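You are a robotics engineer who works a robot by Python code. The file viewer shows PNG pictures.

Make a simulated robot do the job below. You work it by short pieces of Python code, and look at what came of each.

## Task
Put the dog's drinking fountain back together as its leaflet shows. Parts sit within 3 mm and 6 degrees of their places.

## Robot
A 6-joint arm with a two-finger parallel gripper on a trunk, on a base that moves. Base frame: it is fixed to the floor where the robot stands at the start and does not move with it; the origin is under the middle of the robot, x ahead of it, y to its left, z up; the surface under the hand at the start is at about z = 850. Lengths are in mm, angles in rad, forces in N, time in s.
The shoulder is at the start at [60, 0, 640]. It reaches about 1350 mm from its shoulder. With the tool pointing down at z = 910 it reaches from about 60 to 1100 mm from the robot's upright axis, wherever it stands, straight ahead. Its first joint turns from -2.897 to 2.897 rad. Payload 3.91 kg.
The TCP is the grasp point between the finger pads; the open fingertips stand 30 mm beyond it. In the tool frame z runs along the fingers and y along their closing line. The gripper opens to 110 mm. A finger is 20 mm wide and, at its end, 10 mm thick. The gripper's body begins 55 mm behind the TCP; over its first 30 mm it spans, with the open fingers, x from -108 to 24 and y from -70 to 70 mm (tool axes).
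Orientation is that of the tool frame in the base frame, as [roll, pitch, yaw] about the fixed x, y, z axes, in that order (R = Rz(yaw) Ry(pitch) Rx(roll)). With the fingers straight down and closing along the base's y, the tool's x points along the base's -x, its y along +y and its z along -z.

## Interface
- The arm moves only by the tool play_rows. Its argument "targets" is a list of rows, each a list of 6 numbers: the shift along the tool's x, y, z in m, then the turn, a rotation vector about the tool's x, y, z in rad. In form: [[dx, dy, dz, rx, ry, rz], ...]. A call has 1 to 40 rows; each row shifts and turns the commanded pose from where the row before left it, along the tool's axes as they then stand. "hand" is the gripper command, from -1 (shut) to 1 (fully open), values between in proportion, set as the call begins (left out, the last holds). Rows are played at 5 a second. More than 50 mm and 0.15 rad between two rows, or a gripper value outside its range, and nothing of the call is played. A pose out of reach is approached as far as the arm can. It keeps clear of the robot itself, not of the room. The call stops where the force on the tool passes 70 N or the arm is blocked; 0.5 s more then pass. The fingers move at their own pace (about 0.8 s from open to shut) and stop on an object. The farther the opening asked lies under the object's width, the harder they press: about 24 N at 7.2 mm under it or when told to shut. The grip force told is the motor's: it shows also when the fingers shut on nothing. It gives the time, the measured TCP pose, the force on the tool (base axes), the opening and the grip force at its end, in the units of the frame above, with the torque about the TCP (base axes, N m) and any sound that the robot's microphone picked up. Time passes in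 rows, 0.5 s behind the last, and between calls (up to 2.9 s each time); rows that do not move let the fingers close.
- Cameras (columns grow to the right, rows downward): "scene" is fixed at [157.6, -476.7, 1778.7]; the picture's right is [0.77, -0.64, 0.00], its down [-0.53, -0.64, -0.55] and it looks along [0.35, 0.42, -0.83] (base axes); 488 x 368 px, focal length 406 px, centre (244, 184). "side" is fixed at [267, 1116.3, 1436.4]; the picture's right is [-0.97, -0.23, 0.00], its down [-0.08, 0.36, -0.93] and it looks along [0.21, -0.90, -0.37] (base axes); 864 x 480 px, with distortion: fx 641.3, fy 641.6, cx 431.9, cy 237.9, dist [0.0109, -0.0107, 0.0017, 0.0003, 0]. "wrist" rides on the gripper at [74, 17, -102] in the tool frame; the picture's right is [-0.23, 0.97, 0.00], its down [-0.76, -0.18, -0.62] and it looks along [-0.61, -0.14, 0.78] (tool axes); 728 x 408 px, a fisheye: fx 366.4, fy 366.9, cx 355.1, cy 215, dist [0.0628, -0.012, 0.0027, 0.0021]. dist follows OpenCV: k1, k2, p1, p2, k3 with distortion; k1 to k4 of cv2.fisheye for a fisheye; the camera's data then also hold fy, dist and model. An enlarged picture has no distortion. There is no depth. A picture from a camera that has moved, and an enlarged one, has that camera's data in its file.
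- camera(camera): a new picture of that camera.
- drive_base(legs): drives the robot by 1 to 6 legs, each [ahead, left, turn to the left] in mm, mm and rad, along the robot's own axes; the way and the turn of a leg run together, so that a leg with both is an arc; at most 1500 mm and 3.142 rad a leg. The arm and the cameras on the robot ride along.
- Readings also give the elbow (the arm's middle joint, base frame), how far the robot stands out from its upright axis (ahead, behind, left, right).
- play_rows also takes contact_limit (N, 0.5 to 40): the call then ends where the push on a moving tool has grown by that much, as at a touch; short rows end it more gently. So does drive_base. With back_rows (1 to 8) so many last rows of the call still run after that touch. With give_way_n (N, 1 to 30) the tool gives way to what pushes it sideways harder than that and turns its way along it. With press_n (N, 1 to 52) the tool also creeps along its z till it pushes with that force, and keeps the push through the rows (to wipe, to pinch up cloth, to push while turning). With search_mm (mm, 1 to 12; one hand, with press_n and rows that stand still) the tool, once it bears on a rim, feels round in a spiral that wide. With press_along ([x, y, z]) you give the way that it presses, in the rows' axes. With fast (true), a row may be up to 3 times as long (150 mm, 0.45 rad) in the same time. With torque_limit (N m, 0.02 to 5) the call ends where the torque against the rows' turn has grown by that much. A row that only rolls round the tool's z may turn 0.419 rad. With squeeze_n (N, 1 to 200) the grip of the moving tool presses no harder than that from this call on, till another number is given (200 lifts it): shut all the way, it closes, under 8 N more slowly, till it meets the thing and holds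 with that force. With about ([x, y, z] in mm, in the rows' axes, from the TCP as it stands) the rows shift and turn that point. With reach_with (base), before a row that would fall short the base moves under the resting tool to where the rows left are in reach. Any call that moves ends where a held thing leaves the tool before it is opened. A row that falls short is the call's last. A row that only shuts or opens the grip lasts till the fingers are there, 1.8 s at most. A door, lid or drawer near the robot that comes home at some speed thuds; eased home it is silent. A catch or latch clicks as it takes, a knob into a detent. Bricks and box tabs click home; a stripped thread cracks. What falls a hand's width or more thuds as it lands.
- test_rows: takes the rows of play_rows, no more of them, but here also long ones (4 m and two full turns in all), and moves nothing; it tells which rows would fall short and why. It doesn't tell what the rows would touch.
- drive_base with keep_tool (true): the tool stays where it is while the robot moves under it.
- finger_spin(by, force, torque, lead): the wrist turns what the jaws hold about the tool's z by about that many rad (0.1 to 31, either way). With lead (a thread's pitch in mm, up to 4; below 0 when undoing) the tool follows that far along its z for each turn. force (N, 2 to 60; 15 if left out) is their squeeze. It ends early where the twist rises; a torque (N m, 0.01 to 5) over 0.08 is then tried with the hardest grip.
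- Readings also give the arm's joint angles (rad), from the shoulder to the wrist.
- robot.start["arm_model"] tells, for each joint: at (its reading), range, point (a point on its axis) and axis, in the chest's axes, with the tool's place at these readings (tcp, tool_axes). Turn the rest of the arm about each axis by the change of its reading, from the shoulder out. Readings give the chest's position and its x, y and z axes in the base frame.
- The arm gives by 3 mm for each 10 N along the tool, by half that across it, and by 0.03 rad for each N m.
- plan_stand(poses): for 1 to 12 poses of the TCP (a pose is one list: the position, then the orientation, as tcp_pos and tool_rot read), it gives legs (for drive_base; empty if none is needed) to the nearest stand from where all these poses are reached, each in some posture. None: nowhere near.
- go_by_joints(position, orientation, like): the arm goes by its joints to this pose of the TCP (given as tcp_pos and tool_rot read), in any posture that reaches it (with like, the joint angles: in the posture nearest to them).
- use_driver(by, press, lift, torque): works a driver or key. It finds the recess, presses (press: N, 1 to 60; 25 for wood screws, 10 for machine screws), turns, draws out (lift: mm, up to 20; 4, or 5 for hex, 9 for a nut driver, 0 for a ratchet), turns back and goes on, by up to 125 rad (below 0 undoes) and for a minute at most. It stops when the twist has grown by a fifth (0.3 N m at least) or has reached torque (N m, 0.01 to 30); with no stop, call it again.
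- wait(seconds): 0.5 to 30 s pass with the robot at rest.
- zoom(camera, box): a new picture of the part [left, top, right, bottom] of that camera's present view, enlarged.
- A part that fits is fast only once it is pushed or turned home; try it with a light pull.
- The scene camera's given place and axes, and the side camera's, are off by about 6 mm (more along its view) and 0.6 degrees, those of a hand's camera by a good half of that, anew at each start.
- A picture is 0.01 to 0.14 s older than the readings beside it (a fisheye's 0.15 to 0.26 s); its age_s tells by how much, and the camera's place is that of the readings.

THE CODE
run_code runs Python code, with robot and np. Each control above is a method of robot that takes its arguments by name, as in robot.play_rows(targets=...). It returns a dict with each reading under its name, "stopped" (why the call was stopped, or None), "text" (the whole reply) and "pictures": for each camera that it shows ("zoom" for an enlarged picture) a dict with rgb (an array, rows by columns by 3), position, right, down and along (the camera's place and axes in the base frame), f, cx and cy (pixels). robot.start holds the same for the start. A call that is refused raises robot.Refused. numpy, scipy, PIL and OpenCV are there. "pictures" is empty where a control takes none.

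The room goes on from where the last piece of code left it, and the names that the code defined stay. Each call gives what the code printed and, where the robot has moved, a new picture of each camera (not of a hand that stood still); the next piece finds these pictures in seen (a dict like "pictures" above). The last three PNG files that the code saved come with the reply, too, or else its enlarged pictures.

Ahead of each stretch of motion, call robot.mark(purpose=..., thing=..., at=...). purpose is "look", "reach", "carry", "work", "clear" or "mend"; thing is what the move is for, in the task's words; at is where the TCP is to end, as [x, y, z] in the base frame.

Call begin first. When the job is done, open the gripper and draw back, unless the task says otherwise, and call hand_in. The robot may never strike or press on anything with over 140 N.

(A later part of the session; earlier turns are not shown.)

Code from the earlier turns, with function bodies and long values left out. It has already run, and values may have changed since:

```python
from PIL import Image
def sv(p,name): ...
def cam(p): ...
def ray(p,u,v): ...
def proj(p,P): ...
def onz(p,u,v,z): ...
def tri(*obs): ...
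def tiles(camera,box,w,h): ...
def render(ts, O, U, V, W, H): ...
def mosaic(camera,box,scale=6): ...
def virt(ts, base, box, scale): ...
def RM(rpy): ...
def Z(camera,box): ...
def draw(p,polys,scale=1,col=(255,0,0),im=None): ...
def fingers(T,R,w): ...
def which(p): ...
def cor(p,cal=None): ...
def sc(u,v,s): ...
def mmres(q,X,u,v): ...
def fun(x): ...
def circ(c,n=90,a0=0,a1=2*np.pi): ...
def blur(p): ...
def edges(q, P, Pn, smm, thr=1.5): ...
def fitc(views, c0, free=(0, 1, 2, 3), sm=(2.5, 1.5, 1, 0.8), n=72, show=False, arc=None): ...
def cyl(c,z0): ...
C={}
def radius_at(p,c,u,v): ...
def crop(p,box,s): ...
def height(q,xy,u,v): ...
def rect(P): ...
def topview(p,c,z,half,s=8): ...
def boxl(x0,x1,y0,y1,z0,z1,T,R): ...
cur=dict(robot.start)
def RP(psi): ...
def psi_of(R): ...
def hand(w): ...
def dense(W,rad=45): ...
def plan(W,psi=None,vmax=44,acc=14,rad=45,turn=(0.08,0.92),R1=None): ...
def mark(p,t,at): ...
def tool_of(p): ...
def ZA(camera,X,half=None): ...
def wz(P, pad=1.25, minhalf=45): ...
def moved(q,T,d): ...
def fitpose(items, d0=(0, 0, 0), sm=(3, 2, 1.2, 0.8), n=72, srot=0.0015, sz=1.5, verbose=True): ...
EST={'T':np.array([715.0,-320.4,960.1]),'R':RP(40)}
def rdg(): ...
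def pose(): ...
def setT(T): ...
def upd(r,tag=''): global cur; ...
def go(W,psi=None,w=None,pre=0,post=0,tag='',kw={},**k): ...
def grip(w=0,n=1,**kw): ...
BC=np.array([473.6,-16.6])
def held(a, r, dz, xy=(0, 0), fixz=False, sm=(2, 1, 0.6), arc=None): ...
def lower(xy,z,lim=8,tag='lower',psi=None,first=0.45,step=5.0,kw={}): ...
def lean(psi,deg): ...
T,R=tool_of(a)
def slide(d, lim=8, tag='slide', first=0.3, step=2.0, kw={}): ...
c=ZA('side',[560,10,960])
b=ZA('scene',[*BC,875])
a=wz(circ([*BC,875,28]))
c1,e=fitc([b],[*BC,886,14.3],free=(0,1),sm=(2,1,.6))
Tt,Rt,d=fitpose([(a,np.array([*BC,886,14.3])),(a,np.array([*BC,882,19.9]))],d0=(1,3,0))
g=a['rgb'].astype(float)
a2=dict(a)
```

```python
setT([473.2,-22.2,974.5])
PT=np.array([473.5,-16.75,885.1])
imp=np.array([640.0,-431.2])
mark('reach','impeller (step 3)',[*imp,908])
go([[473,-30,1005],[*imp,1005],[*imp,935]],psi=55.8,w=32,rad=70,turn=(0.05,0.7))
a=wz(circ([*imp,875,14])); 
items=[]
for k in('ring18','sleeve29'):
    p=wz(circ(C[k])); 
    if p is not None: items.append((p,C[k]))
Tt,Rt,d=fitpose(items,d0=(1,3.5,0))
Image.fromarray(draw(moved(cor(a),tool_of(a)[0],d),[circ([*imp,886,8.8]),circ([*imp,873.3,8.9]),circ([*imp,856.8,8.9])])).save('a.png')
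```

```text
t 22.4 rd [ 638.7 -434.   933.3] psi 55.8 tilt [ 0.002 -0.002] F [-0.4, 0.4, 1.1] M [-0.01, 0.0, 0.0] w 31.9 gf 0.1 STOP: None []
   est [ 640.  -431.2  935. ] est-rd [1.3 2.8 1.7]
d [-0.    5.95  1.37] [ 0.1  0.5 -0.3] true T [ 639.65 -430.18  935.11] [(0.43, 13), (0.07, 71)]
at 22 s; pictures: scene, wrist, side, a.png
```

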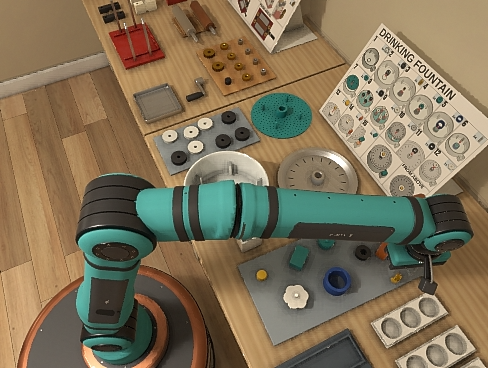

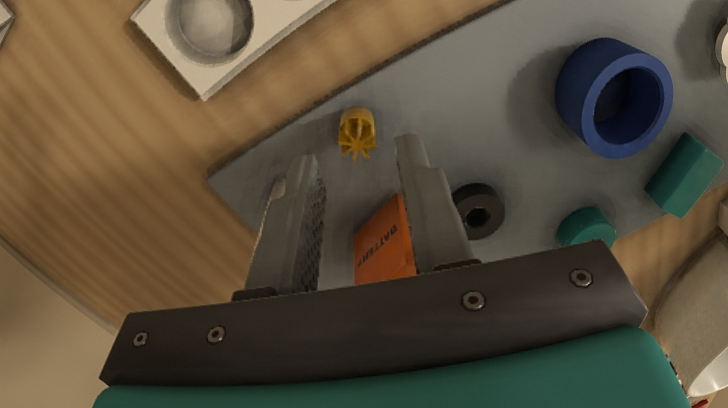

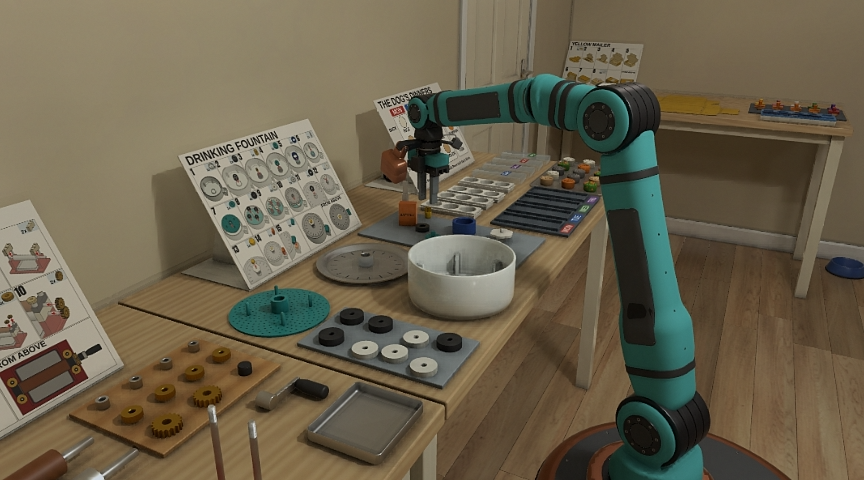

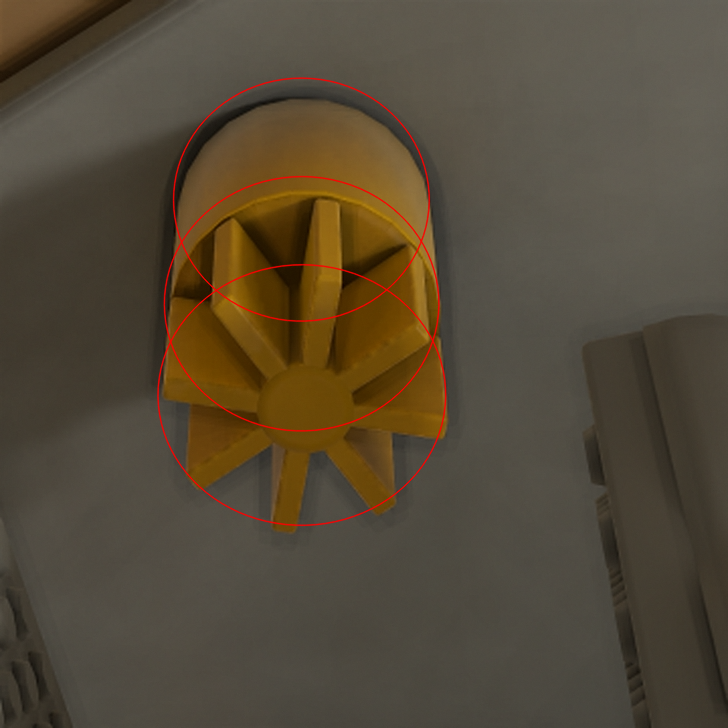

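```python
T,R=tool_of(a); dz=1.3
X=onz(cor(a),305.5,410,886-dz); print('offset',X[:2]-T[:2])
print(fitc([(a,2.8,5.3)],[*X[:2],873.3-dz,8.8],free=(0,1,3),sm=(1,.6))[0][:2]-T[:2])
setT([*(imp-(X[:2]-T[:2])*0.7),934.8])
go([[*imp,908]],acc=8)
grip(0)
a=wz(circ([*(imp-[0,5]),878,14])); T,R=tool_of(a)
Image.fromarray(draw(cor(a),[circ([*(T+R@[0,0,22]),8.8]),circ([*(T+R@[0,0,34.7]),8.8])]+fingers(T,R,cur['gripper_width']))).save('a.png')
```

```text
offset [ 0.728 -0.341]
[ 1.068 -0.115]
 t 24.1 rd [ 639.8 -435.4  907.4] psi 55.8 tilt [ 0.002 -0.002] F [-0.2, -0.9, 0.3] M [0.0, 0.01, -0.02] w 31.9 gf 0.1 STOP: None []
   est [ 640.  -431.2  908. ] est-rd [0.2 4.2 0.6]
grip t 24.7 rd [ 638.9 -433.6  908.3] psi 55.8 tilt [-0.    -0.001] F [0.0, -0.8, -0.8] M [0.01, 0.01, -0.02] w 16.3 gf 24.0 STOP: None ['mean force: [0.13, 0.21, -0.08]']
at 25 s; pictures: scene, wrist, side, a.png
```

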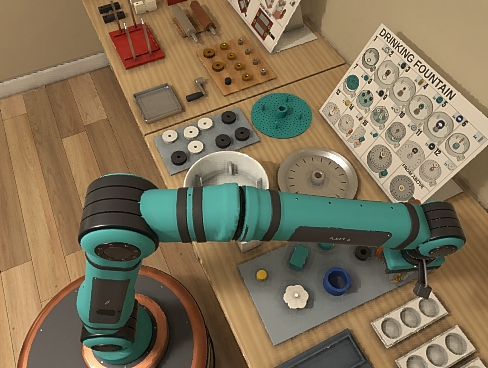

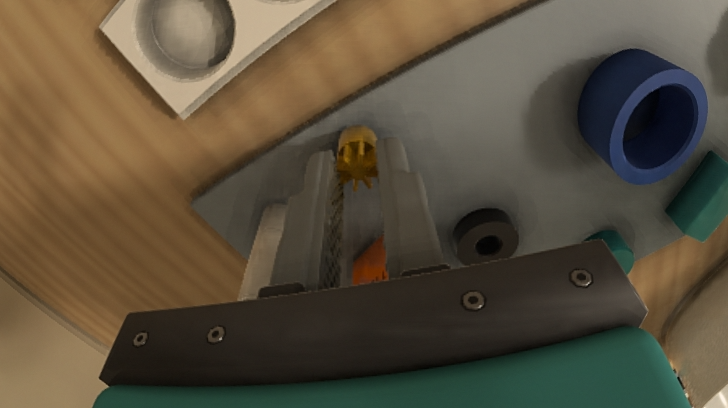

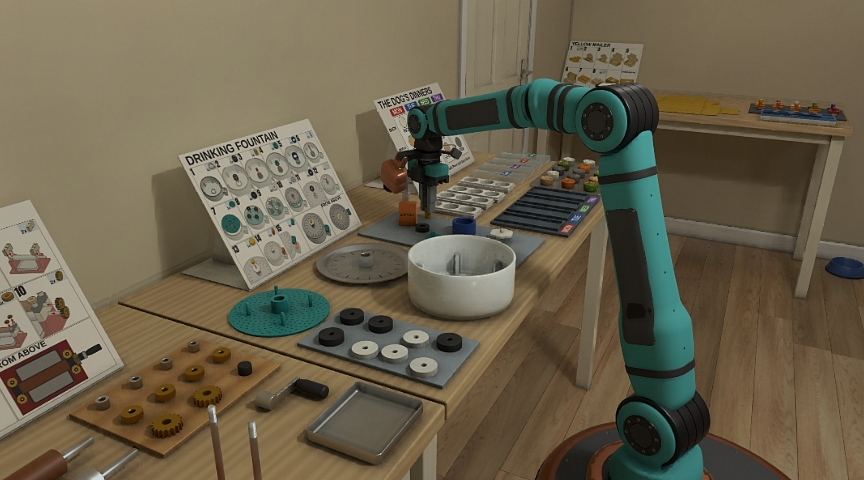

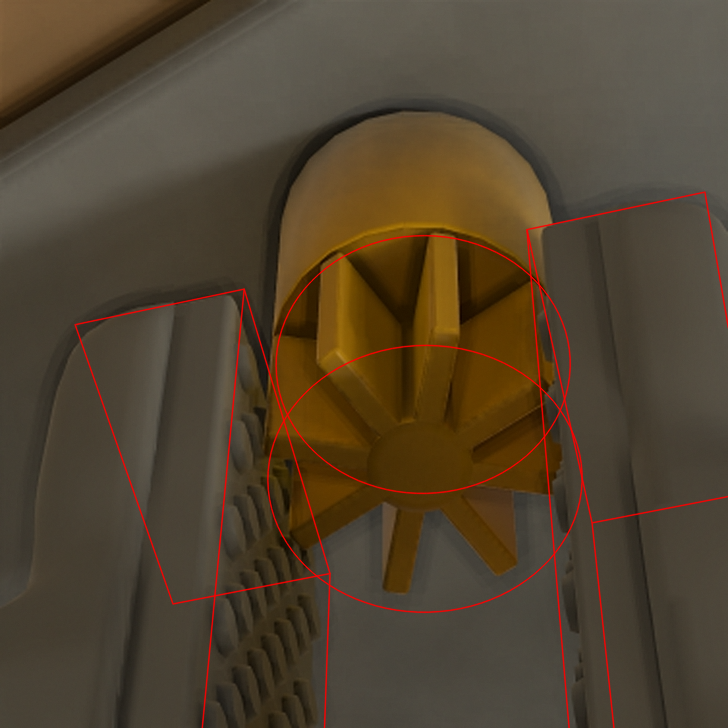

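```python
mark('carry','impeller (step 3)',[*PT[:2],917])
go([[*imp,1020],[*PT[:2],1020],[*PT[:2],945]],psi=8.7,rad=70,turn=(0.22,0.9),post=1)
b=ZA('scene',[*BC,890]); a=wz(circ([*BC,893,26]))
T,R=tool_of(a)
Tt,Rt,d=fitpose([(a,np.array([*PT,14.3])),(a,np.array([*PT[:2],881.1,19.9]))],d0=(1.3,2.5,0))
print('scene imp foot',fitc([(b,2.7,5.2)],[*PT[:2],893.7,8.7],free=(0,1),sm=(2,1,.6)))
print('wrist imp step',held(a,8.75,35.5,xy=(.8,0),fixz=True,arc=(2.0,4.6)))
L=[circ([*PT,14.3]),circ([*PT[:2],893.7,8.7])]
Image.fromarray(np.hstack([draw(moved(cor(a),T,d),L),draw(cor(crop(b,[170,100,170+146,100+146],5)),L)[:728]])).save('a.png')
```

```text
t 29.1 rd [473.2 -18.9 944.5] psi 8.7 tilt [-0.006 -0.002] F [0.8, 0.2, 0.1] M [-0.01, -0.06, -0.02] w 16.3 gf 23.2 STOP: None []
   est [473.5  -16.75 945.  ] est-rd [0.3  2.15 0.5 ]
d [0.33 2.5  0.76] [-0. -0.  0.] true T [474.55 -15.92 945.43] [(0.06, 54), (0.06, 52)]
scene imp foot (array([474.348, -15.124, 893.7  ,   8.7  ]), (0.03, 65, 69))
wrist imp step (array([ 0.176, -0.325, 35.498]), (0.03, 68, 70))
at 29 s; pictures: scene, wrist, side, a.png
```

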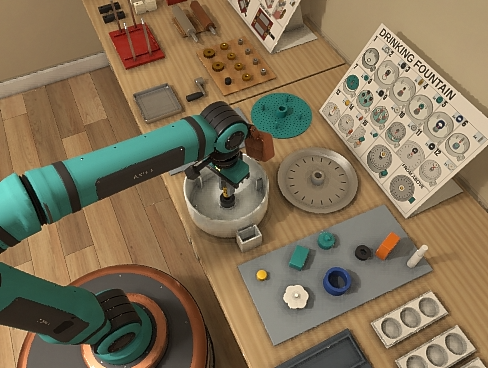

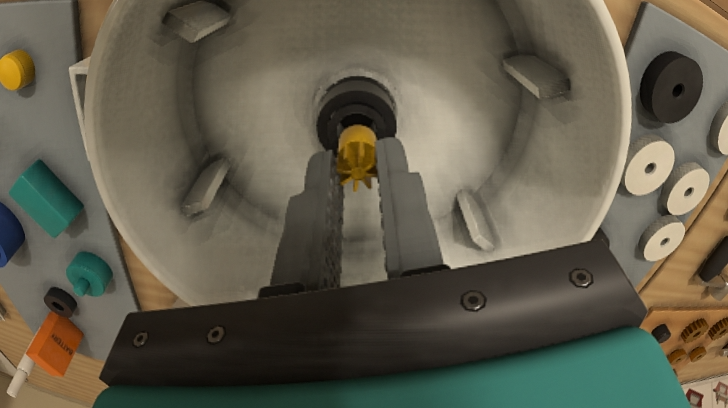

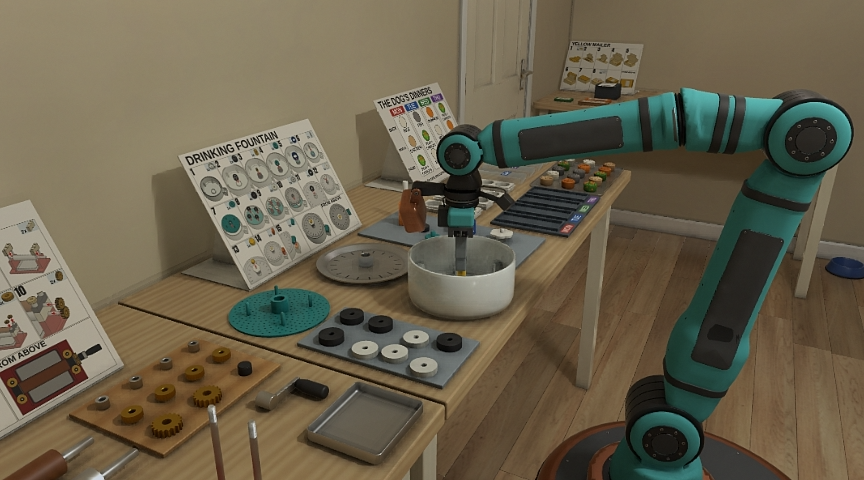

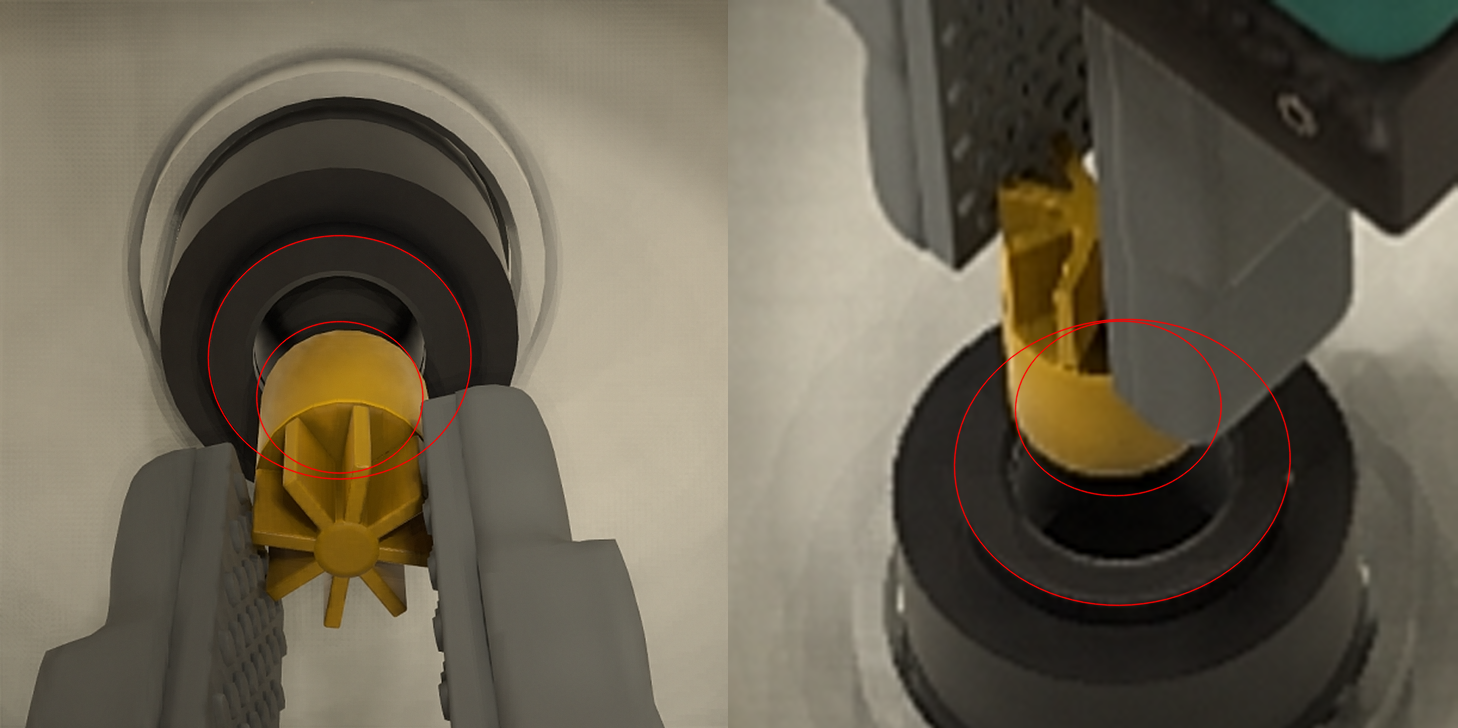

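```python
setT([473.9,-16.15,945.2])
slide([-0.4,-0.6,-31],lim=5,first=0.15,step=3)
b=ZA('scene',[*BC,890]); a=wz(circ([*BC,885,24]))
Image.fromarray(np.hstack([a['rgb'],crop(b,[170,100,170+146,100+146],5)['rgb'][:728]]).astype(np.uint8)).save('a.png'); print(tool_of(a)[0])
```

```text
slide t 32.2 rd [472.9 -19.2 916.5] psi 8.8 tilt [-0.003  0.   ] F [2.3, 0.6, -0.1] M [0.04, -0.08, -0.01] w 16.3 gf 23.8 STOP: stopped in row 11: the force on the tool changed by as much as was asked; the commanded pose now lies on the row's line, as far along as the tool got ['heard: snap', "stopped in row 11: the force on the tool changed by as much as was asked; the commanded pose now lies on the row's line, as far along as the tool got"]
   est [473.5  -16.75 917.2 ]
[471.735 -19.885 916.156]
at 32 s; pictures: scene, wrist, side, a.png
```

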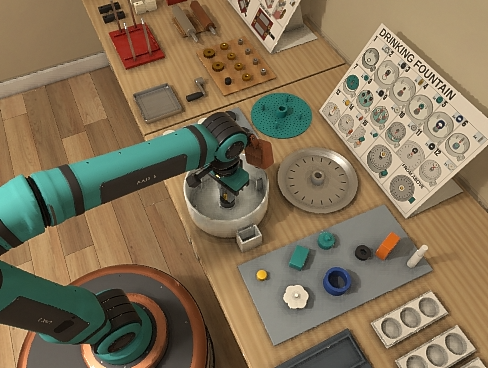

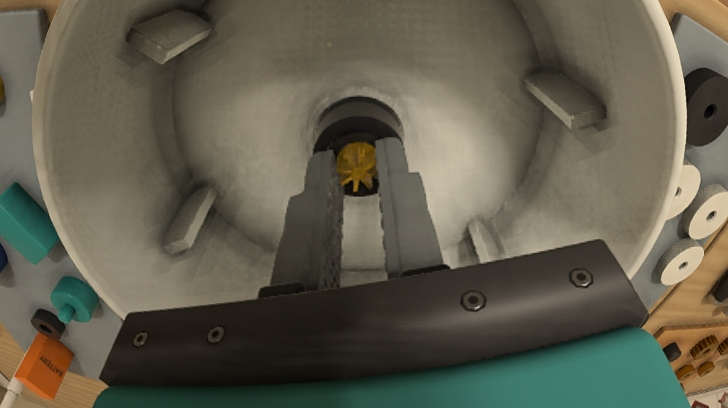

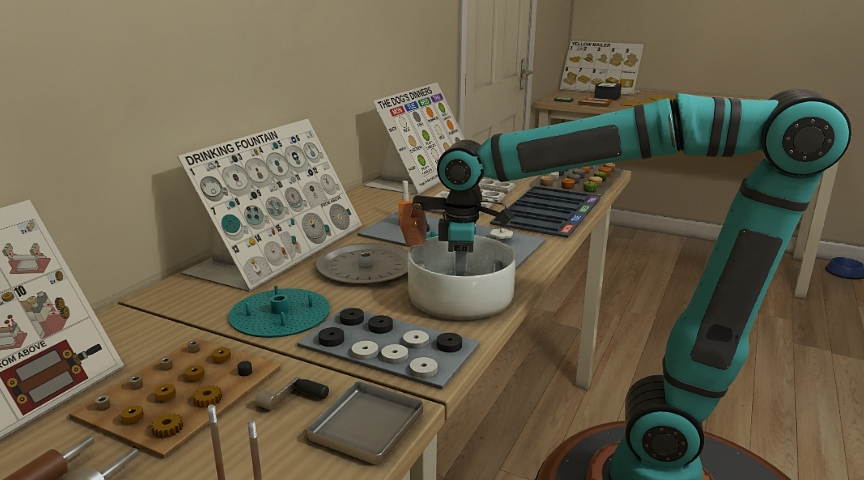

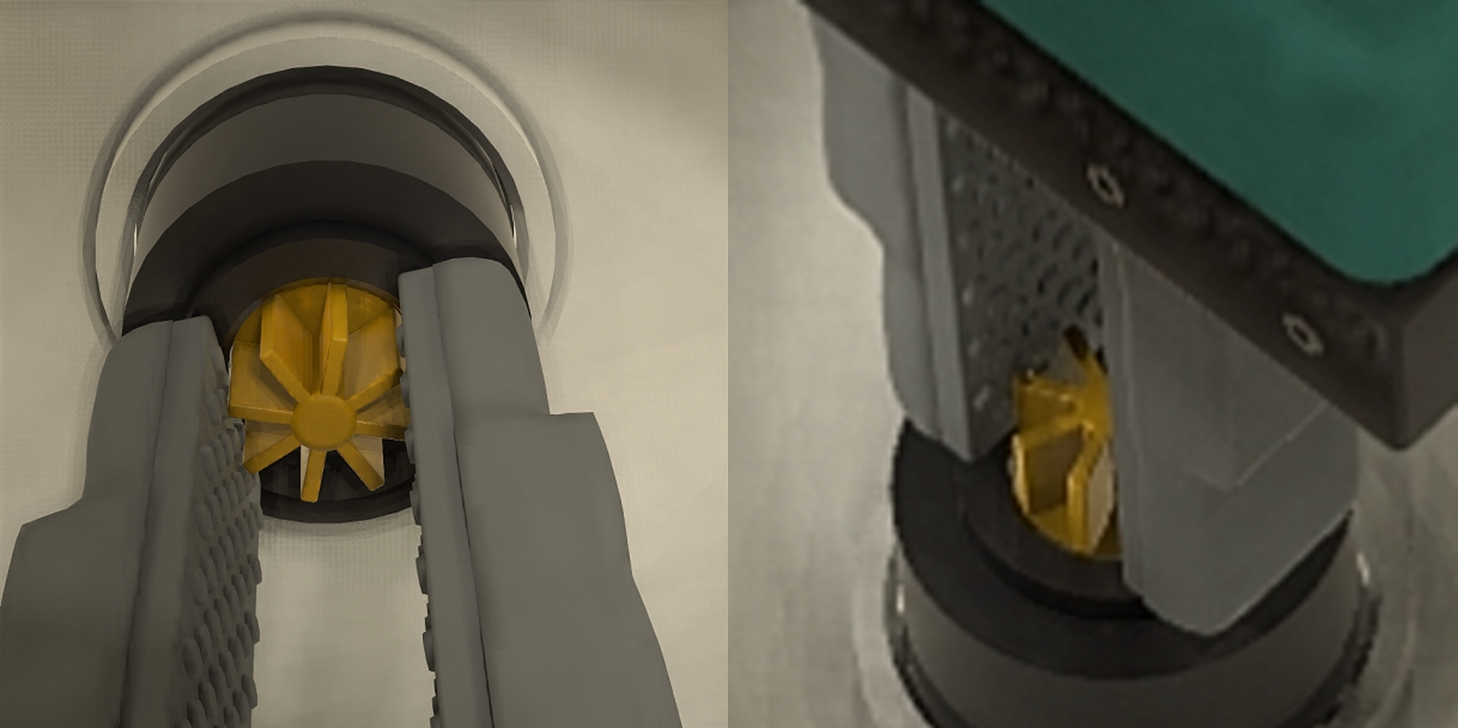

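```python
cov=np.array([586.7,-261.0])
mark('clear','impeller (step 3)',[*BC,975])
go([[473.5,-16.75,950],[476,-22,980]],w=30,pre=2)
b=ZA('scene',[*BC,890]); sv(crop(b,[170,100,170+146,100+146],5),'b.png')
mark('reach','pump cover (step 4)',[*cov,893.5])
go([[485,-42,1003],[*cov,1000],[*cov,893.5]],psi=15,w=56,rad=70)
a0=wz(circ([*cov,878,24]))
grip(0)
a=wz(circ([*cov,878,24])); print(held(a0,19.3,18.5),held(a,19.3,18.5)); T,R=tool_of(a)
Image.fromarray(draw(cor(a),[circ([*(T+R@[0,0,18.5]),19.3])])).save('a.png')
```

```text
t 34.3 rd [475.4 -24.7 978.4] psi 8.7 tilt [-0.003  0.   ] F [0.2, 1.1, 0.7] M [0.01, 0.01, 0.01] w 30.2 gf 0.0 STOP: None []
   est [476. -22. 980.] est-rd [0.6 2.7 1.6]
 t 37.4 rd [ 585.4 -266.   892. ] psi 14.8 tilt [-0.003 -0.   ] F [-0.3, 1.0, 0.0] M [0.01, 0.03, -0.03] w 56.3 gf 0.1 STOP: None []
   est [ 586.7 -261.   893.5] est-rd [1.3 5.  1.5]
grip t 38.2 rd [ 586.4 -265.5  892.4] psi 15.0 tilt [-0.004  0.002] F [-0.1, 0.3, -0.6] M [0.0, 0.0, 0.01] w 38.9 gf 24.0 STOP: None ['mean force: [0.07, -0.01, 0.25]']
(array([ 3.776,  1.341, 13.592]), (0.17, 68, 71)) (array([ 4.039,  0.683, 13.676]), (0.19, 63, 70))
at 38 s; pictures: scene, wrist, side, b.png, a.png
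```

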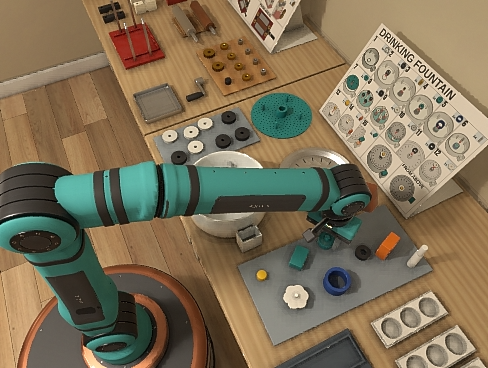

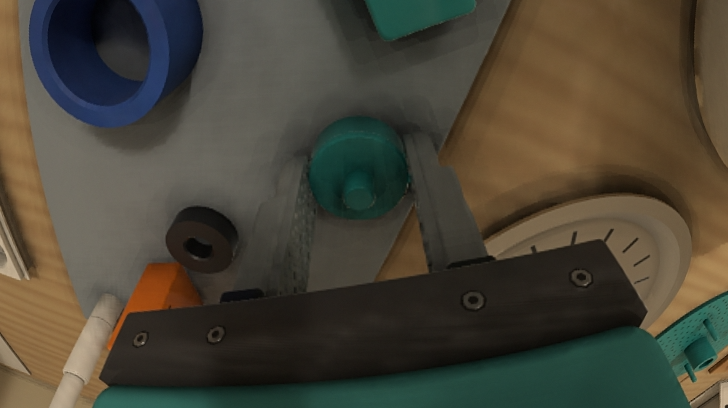

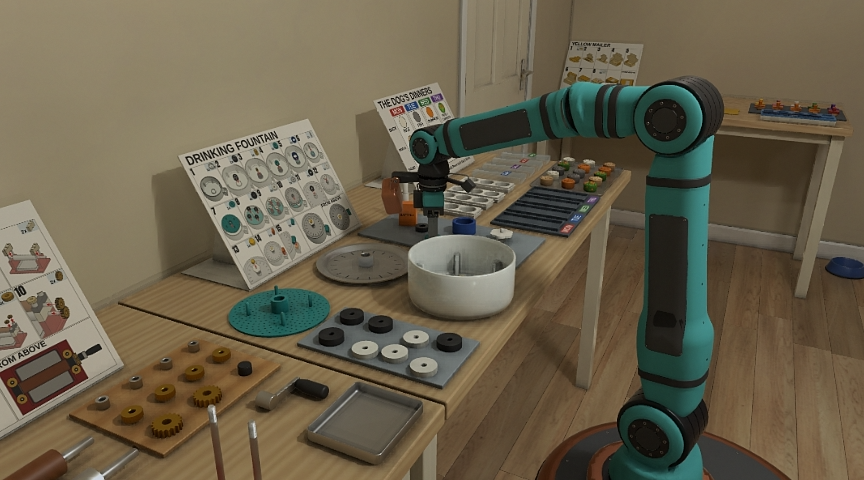

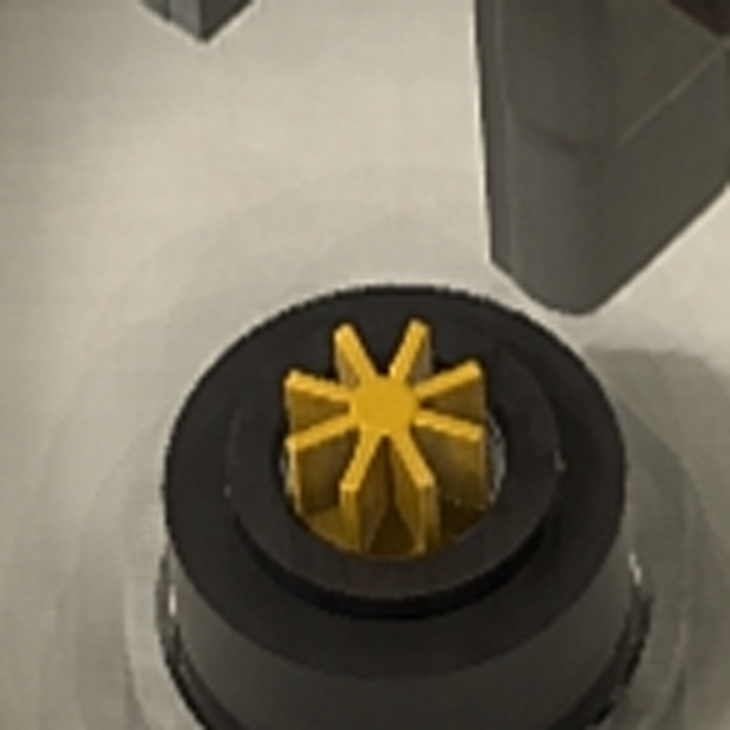

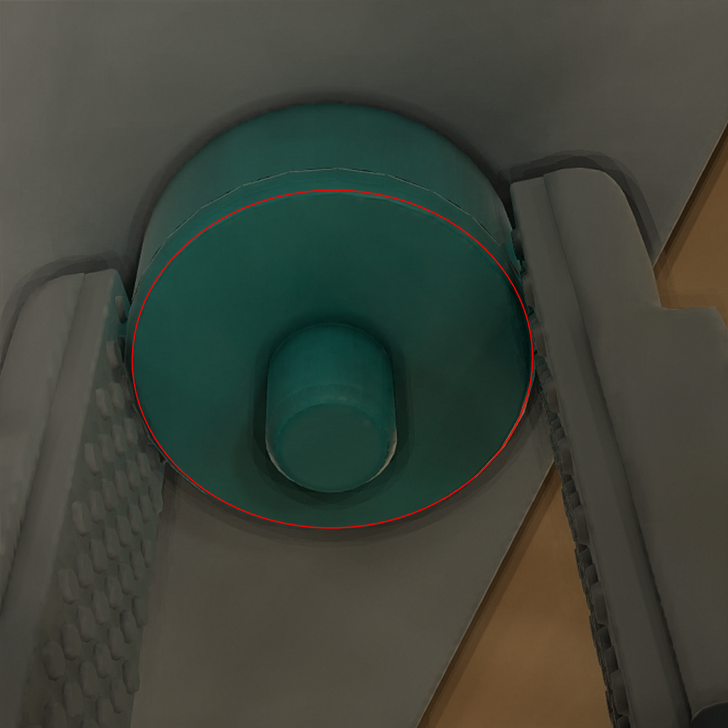

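```python
mark('carry','pump cover (step 4)',[*PT[:2],918])
go([[*cov,1005],[*PT[:2],1005],[*PT[:2],934]],psi=15,rad=70,post=1)
b=ZA('scene',[*BC,890]); a=wz(circ([*BC,895,27]))
T,R=tool_of(a)
def arcs(psi,half=1.2): c=np.radians(180+psi-13); return (c-half,c+half)
print('wrist pump',fitc([(a,*arcs(15))],[*(PT[:2]-[1,2.7]),881.1-.6,19.9],free=(0,1),sm=(2,1,.6)),'held',held(a,19.9,21.3,fixz=True,arc=arcs(15)),T,R[:,2])
print('scene foot',fitc([(b,2.8,4.9)],[*PT[:2],897,19.8],free=(0,1),sm=(2,1,.6)),'pump',fitc([(b,2.8,5.2)],[*PT[:2],881.1,19.9],free=(0,1),sm=(1,.6)))
L=[circ([*PT[:2],881.1,19.9]),circ([*PT[:2],897,19.8])]
Image.fromarray(np.hstack([a['rgb'].astype(np.uint8),draw(cor(crop(b,[170,100,170+146,100+146],5)),L)[:728]])).save('a.png')
```

```text
t 41.8 rd [472.2 -19.8 933.9] psi 15.0 tilt [-0.004 -0.001] F [0.2, -0.1, 0.3] M [0.02, -0.02, -0.01] w 38.9 gf 23.9 STOP: None []
   est [473.5  -16.75 934.  ] est-rd [1.3  3.05 0.1 ]
wrist pump (array([473.588, -20.272, 880.5  ,  19.9  ]), (0.01, 72, 72)) held (array([-0.034, -0.189, 21.3  ]), (0.06, 69, 71)) [473.147 -20.058 934.042] [-0.003 -0.    -1.   ]
scene foot (array([473.655, -15.59 , 897.   ,  19.8  ]), (0.02, 61, 64)) pump (array([473.739, -16.115, 881.1  ,  19.9  ]), (0.02, 69, 71))
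at 42 s; pictures: scene, wrist, side, a.png
```

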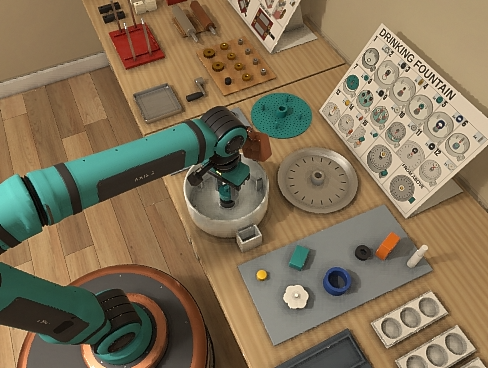

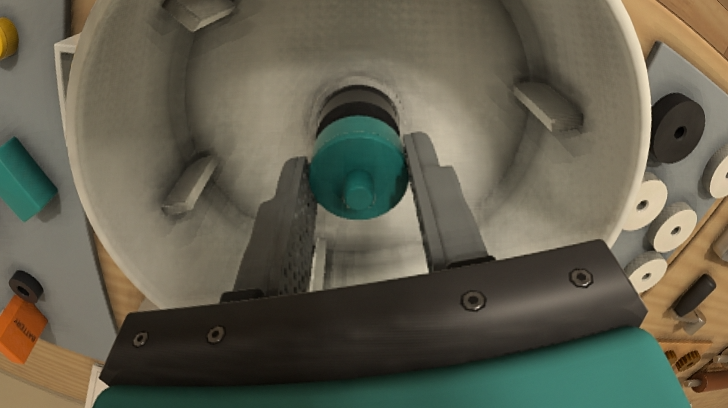

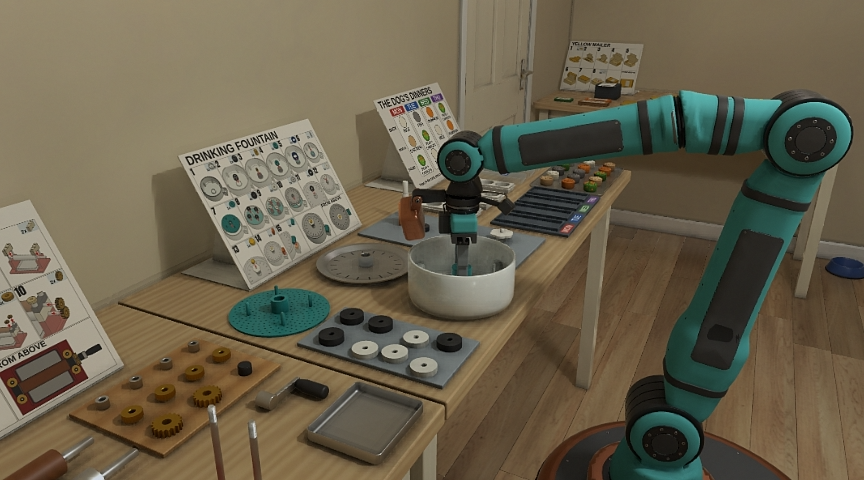

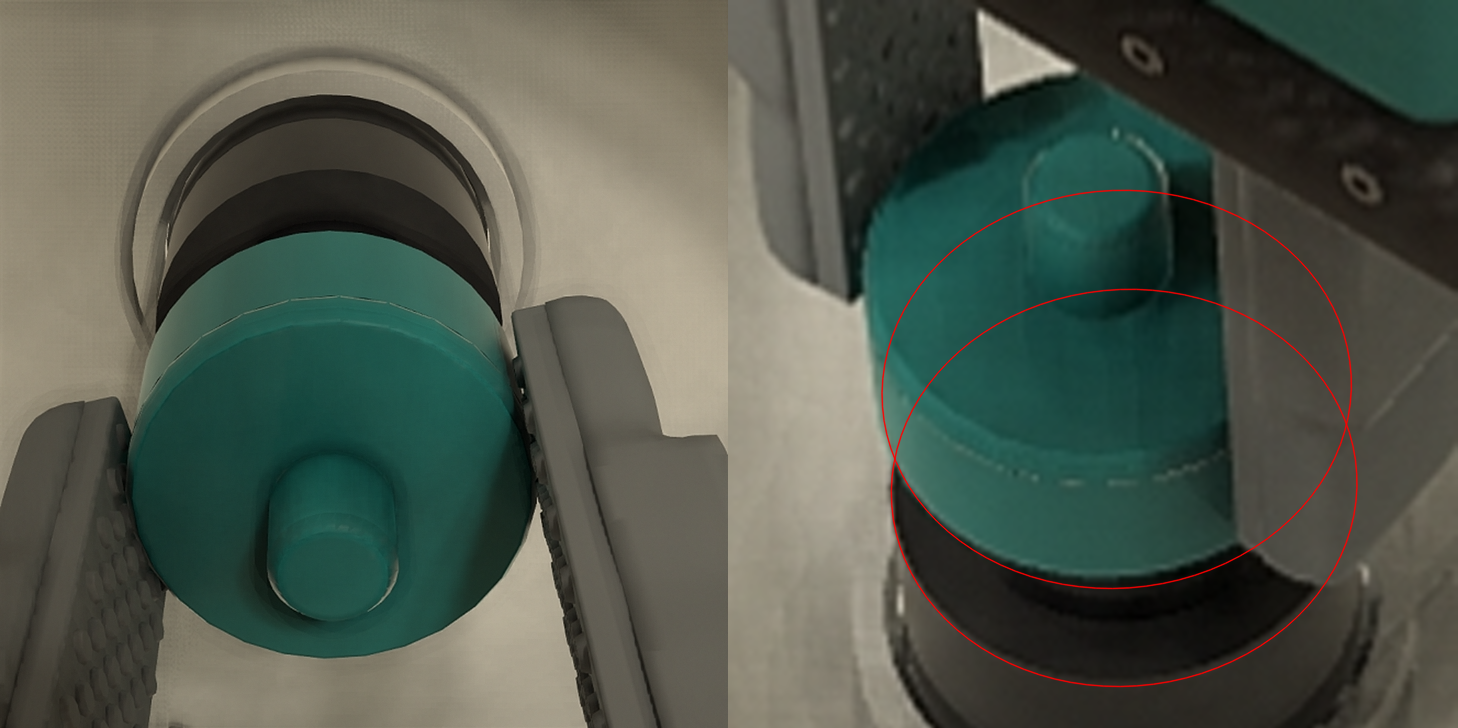

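```python
PT=np.array([473.65,-16.4,885.2])
setT([473.35,-16.15,934.0])
slide([0.3,-0.25,-23],lim=12,first=0.2,step=2.5)
b=ZA('scene',[*BC,890]); a=wz(circ([*BC,885,26]))
Image.fromarray(np.hstack([a['rgb'],crop(b,[170,100,170+146,100+146],5)['rgb'][:728]]).astype(np.uint8)).save('a.png'); print(tool_of(a)[0])
```

```text
slide t 44.4 rd [473.1 -19.3 914.3] psi 15.0 tilt [-0.004 -0.001] F [-0.8, 2.0, -7.2] M [0.0, -0.02, 0.0] w 38.9 gf 24.1 STOP: stopped in row 10: the force on the tool changed by as much as was asked; the commanded pose now lies on the row's line, as far along as the tool got ['heard: snap', "stopped in row 10: the force on the tool changed by as much as was asked; the commanded pose now lies on the row's line, as far along as the tool got"]
   est [473.65 -16.4  914.4 ]
[473.94  -18.995 916.908]
at 44 s; pictures: scene, wrist, side, a.png
```

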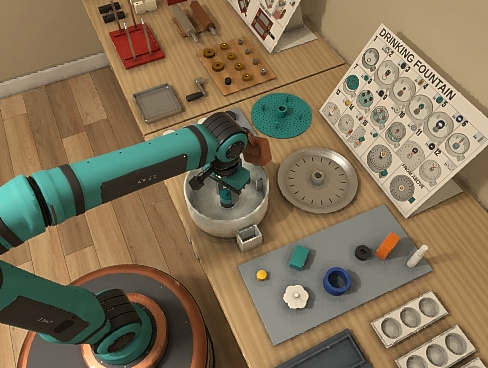

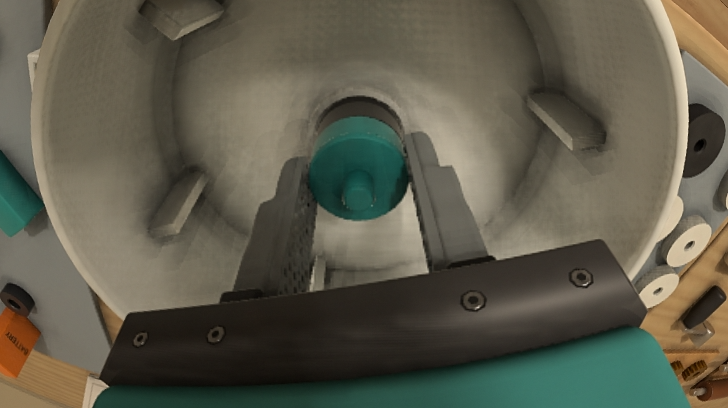

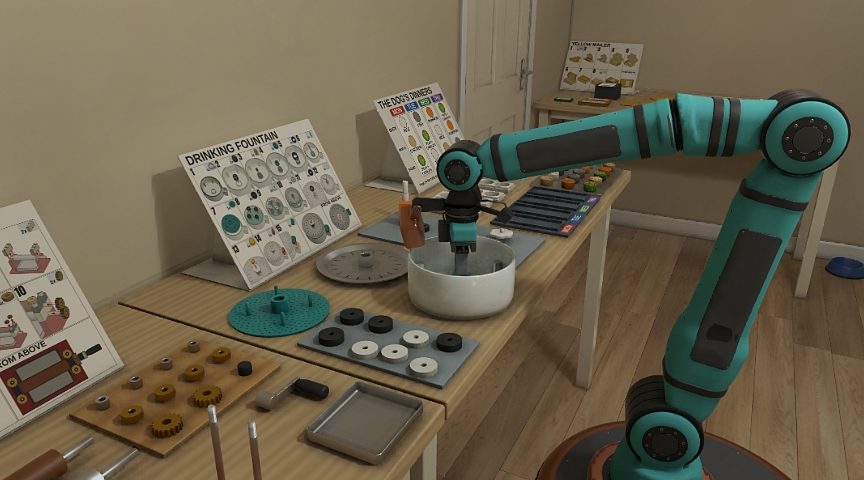

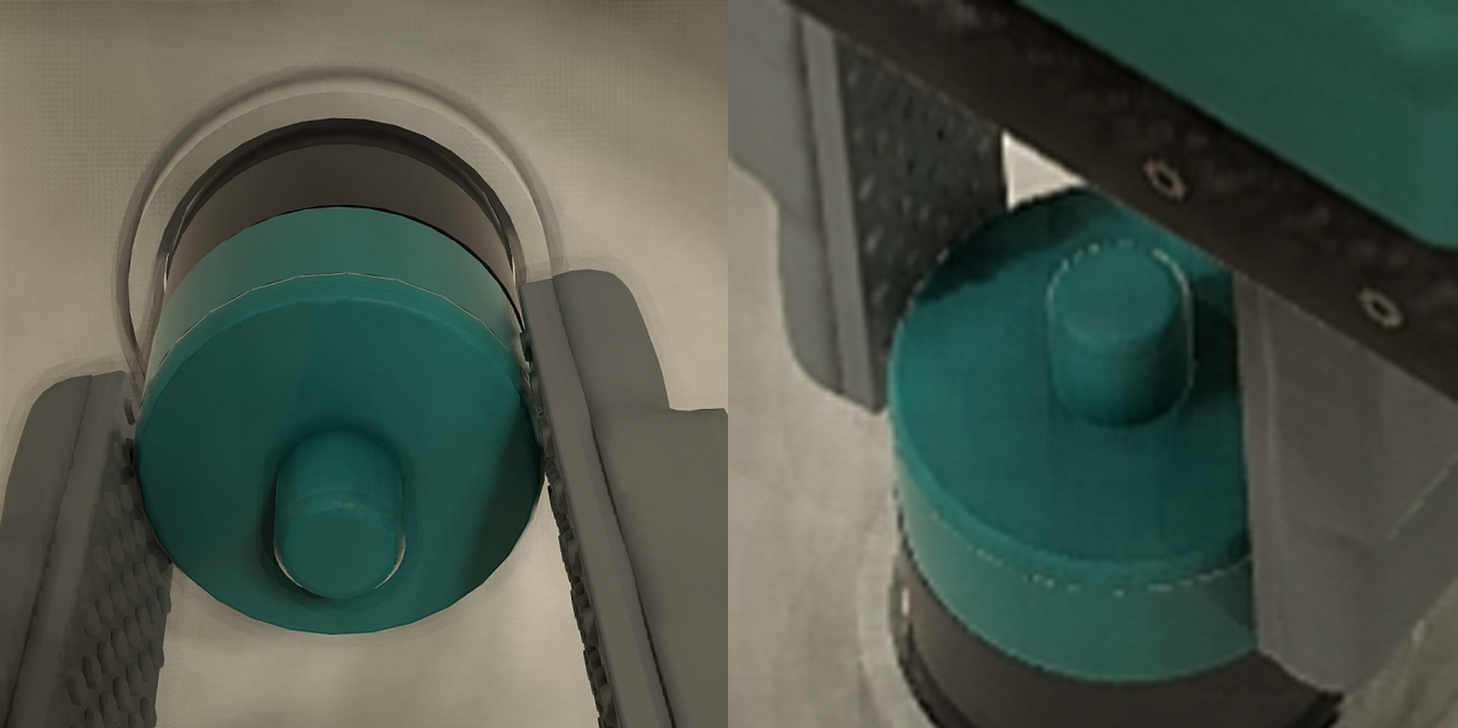

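```python
def sync(off=(0.8,2.8,0.7),wxy=0.0,wz_=0.7):
    p=robot.camera(camera='wrist')['pictures']['wrist']; m=(tool_of(p)[0]+rdg()[0])/2+off
    w=np.array([wxy,wxy,wz_]); print('   sync diff',(m-EST['T']).round(2)); EST['T']=EST['T']*(1-w)+m*w
EST['T']=np.array([473.65,-16.4,918.0])
slv=C['sleeve29'][:2]
mark('clear','pump cover (step 4)',[*BC,978])
go([[473.6,-16.4,950],[475,-22,980]],w=56,pre=2); sync()
b=ZA('scene',[*BC,890]); sv(crop(b,[170,100,170+146,100+146],5),'b.png')
print('cover top',fitc([b],[*PT[:2],899.6,19.3],free=(0,1),sm=(1.5,1,.6)))
mark('reach','blue sleeve (step 5)',[*slv,906.5])
go([[479,-42,1003],[*slv,1000],[*slv,906.5]],psi=15,w=74,rad=70)
grip(0)
a=wz(circ([*slv,885,32])); print(held(a,28.9,19.5),held(a,21.1,21)); T,R=tool_of(a)
Image.fromarray(draw(cor(a),[circ([*(T+R@[0,0,19.5]),28.9])])).save('a.png')
```

```text
t 47.3 rd [474.5 -23.4 981. ] psi 14.9 tilt [-0.003 -0.   ] F [0.3, 0.5, -0.9] M [0.03, 0.01, -0.03] w 56.0 gf 0.1 STOP: None []
   est [475. -22. 980.] est-rd [ 0.5  1.4 -1. ]
   sync diff [0.43 0.98 0.46]
cover top (array([473.711, -17.149, 899.6  ,  19.3  ]), (0.16, 52, 70))
 t 51.0 rd [ 527.6 -355.   906.6] psi 14.9 tilt [-0.004  0.002] F [-0.1, 0.1, -0.2] M [0.02, -0.01, -0.01] w 73.7 gf 0.0 STOP: None []
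   est [ 528.61 -349.52  906.5 ] est-rd [ 1.01  5.48 -0.1 ]
grip t 52.5 rd [ 527.7 -352.3  906.8] psi 14.9 tilt [-0.003 -0.   ] F [0.2, -0.6, 0.5] M [0.03, 0.04, 0.01] w 57.1 gf 24.4 STOP: None ['mean force: [0.08, -0.05, 1.07]']
(array([ 0.853, -0.239, 20.727]), (0.03, 66, 66)) (array([ 0.921, -0.19 , 22.132]), (0.03, 72, 72))
at 53 s; pictures: scene, wrist, side, b.png, a.png
```

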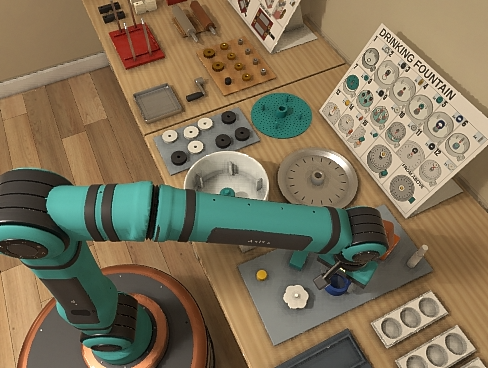

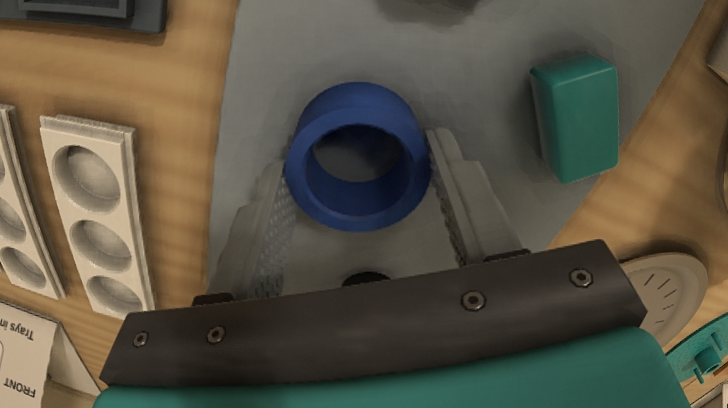

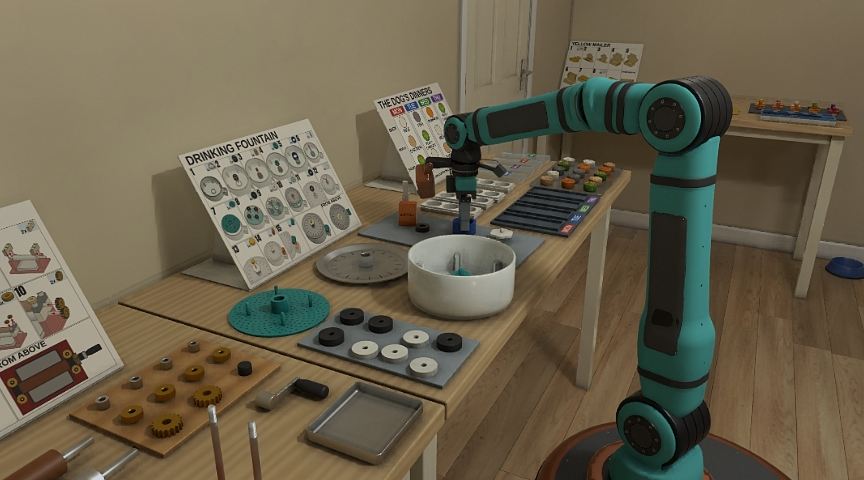

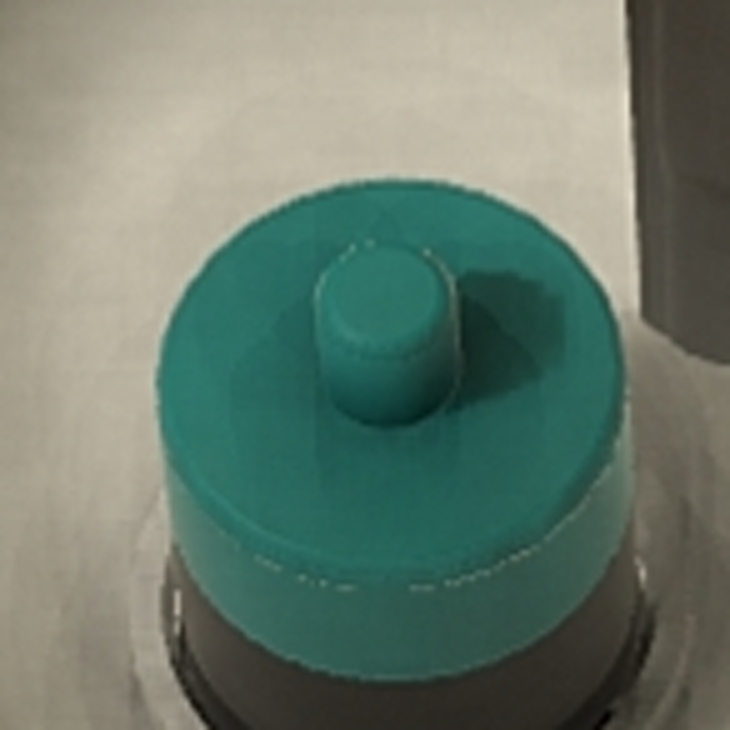

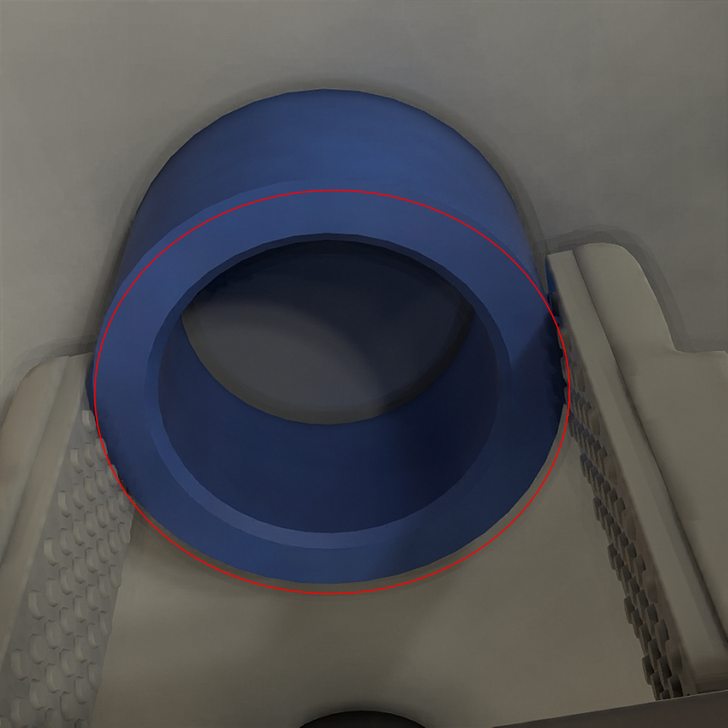

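```python
aim=PT[:2]-(RP(15)@[0.85,0,0])[:2]
mark('carry','blue sleeve (step 5)',[*aim,912])
go([[*slv,1020],[*aim,1020],[*aim,957]],psi=15,rad=70,post=1)
b=ZA('scene',[*BC,900]); a=wz(circ([*BC,915,38]))
T,R=tool_of(a)
print('held',held(a,28.9,20.7,xy=(.85,0)),T,R[:,2],T+R@[.85,-.2,51])
print('scene foot',fitc([(b,2.8,4.9)],[*PT[:2],906.5,28.9],free=(0,1),sm=(2,1,.6)),'top',fitc([(b,2.6,4.8)],[*PT[:2],936.8,28.9],free=(0,1),sm=(2,1,.6)))
items=[(wz(circ(C[k])),C[k]) for k in('K4','W4')]
Tt,Rt,d=fitpose(items,d0=(.8,2.8,0.5)); print(Tt+Rt@[.85,-.2,51])
L=[circ([*PT[:2],881.1,19.9]),circ([*PT[:2],906.5,28.9]),circ([*PT[:2],899.6,19.3]),circ(C['seat'])]
Image.fromarray(np.hstack([draw(moved(cor(a),T,d),L),draw(cor(crop(b,[150,85,150+182,85+182],4)),L)[:728]])).save('a.png')
```

```text
t 56.3 rd [474.1 -19.7 955.7] psi 14.9 tilt [-0.003 -0.   ] F [-0.1, -0.6, -0.2] M [0.02, 0.01, 0.04] w 57.1 gf 23.7 STOP: None []
   est [474.47 -16.18 957.  ] est-rd [0.37 3.52 1.3 ]
held (array([ 0.84 , -0.225, 20.629]), (0.05, 62, 65)) [474.233 -18.245 956.474] [-0.001 -0.003 -1.   ] [473.389 -18.787 905.476]
scene foot (array([474.727, -16.116, 906.5  ,  28.9  ]), (0.03, 71, 72)) top (array([474.445, -16.09 , 936.8  ,  28.9  ]), (0.05, 51, 66))
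d [1.55 2.05 0.9 ] [ 0.   0.3 -0.4] true T [475.78 -16.2  957.37] [(0.1, 67), (0.16, 62)]
[474.92  -16.738 906.375]
at 56 s; pictures: scene, wrist, side, a.png
```

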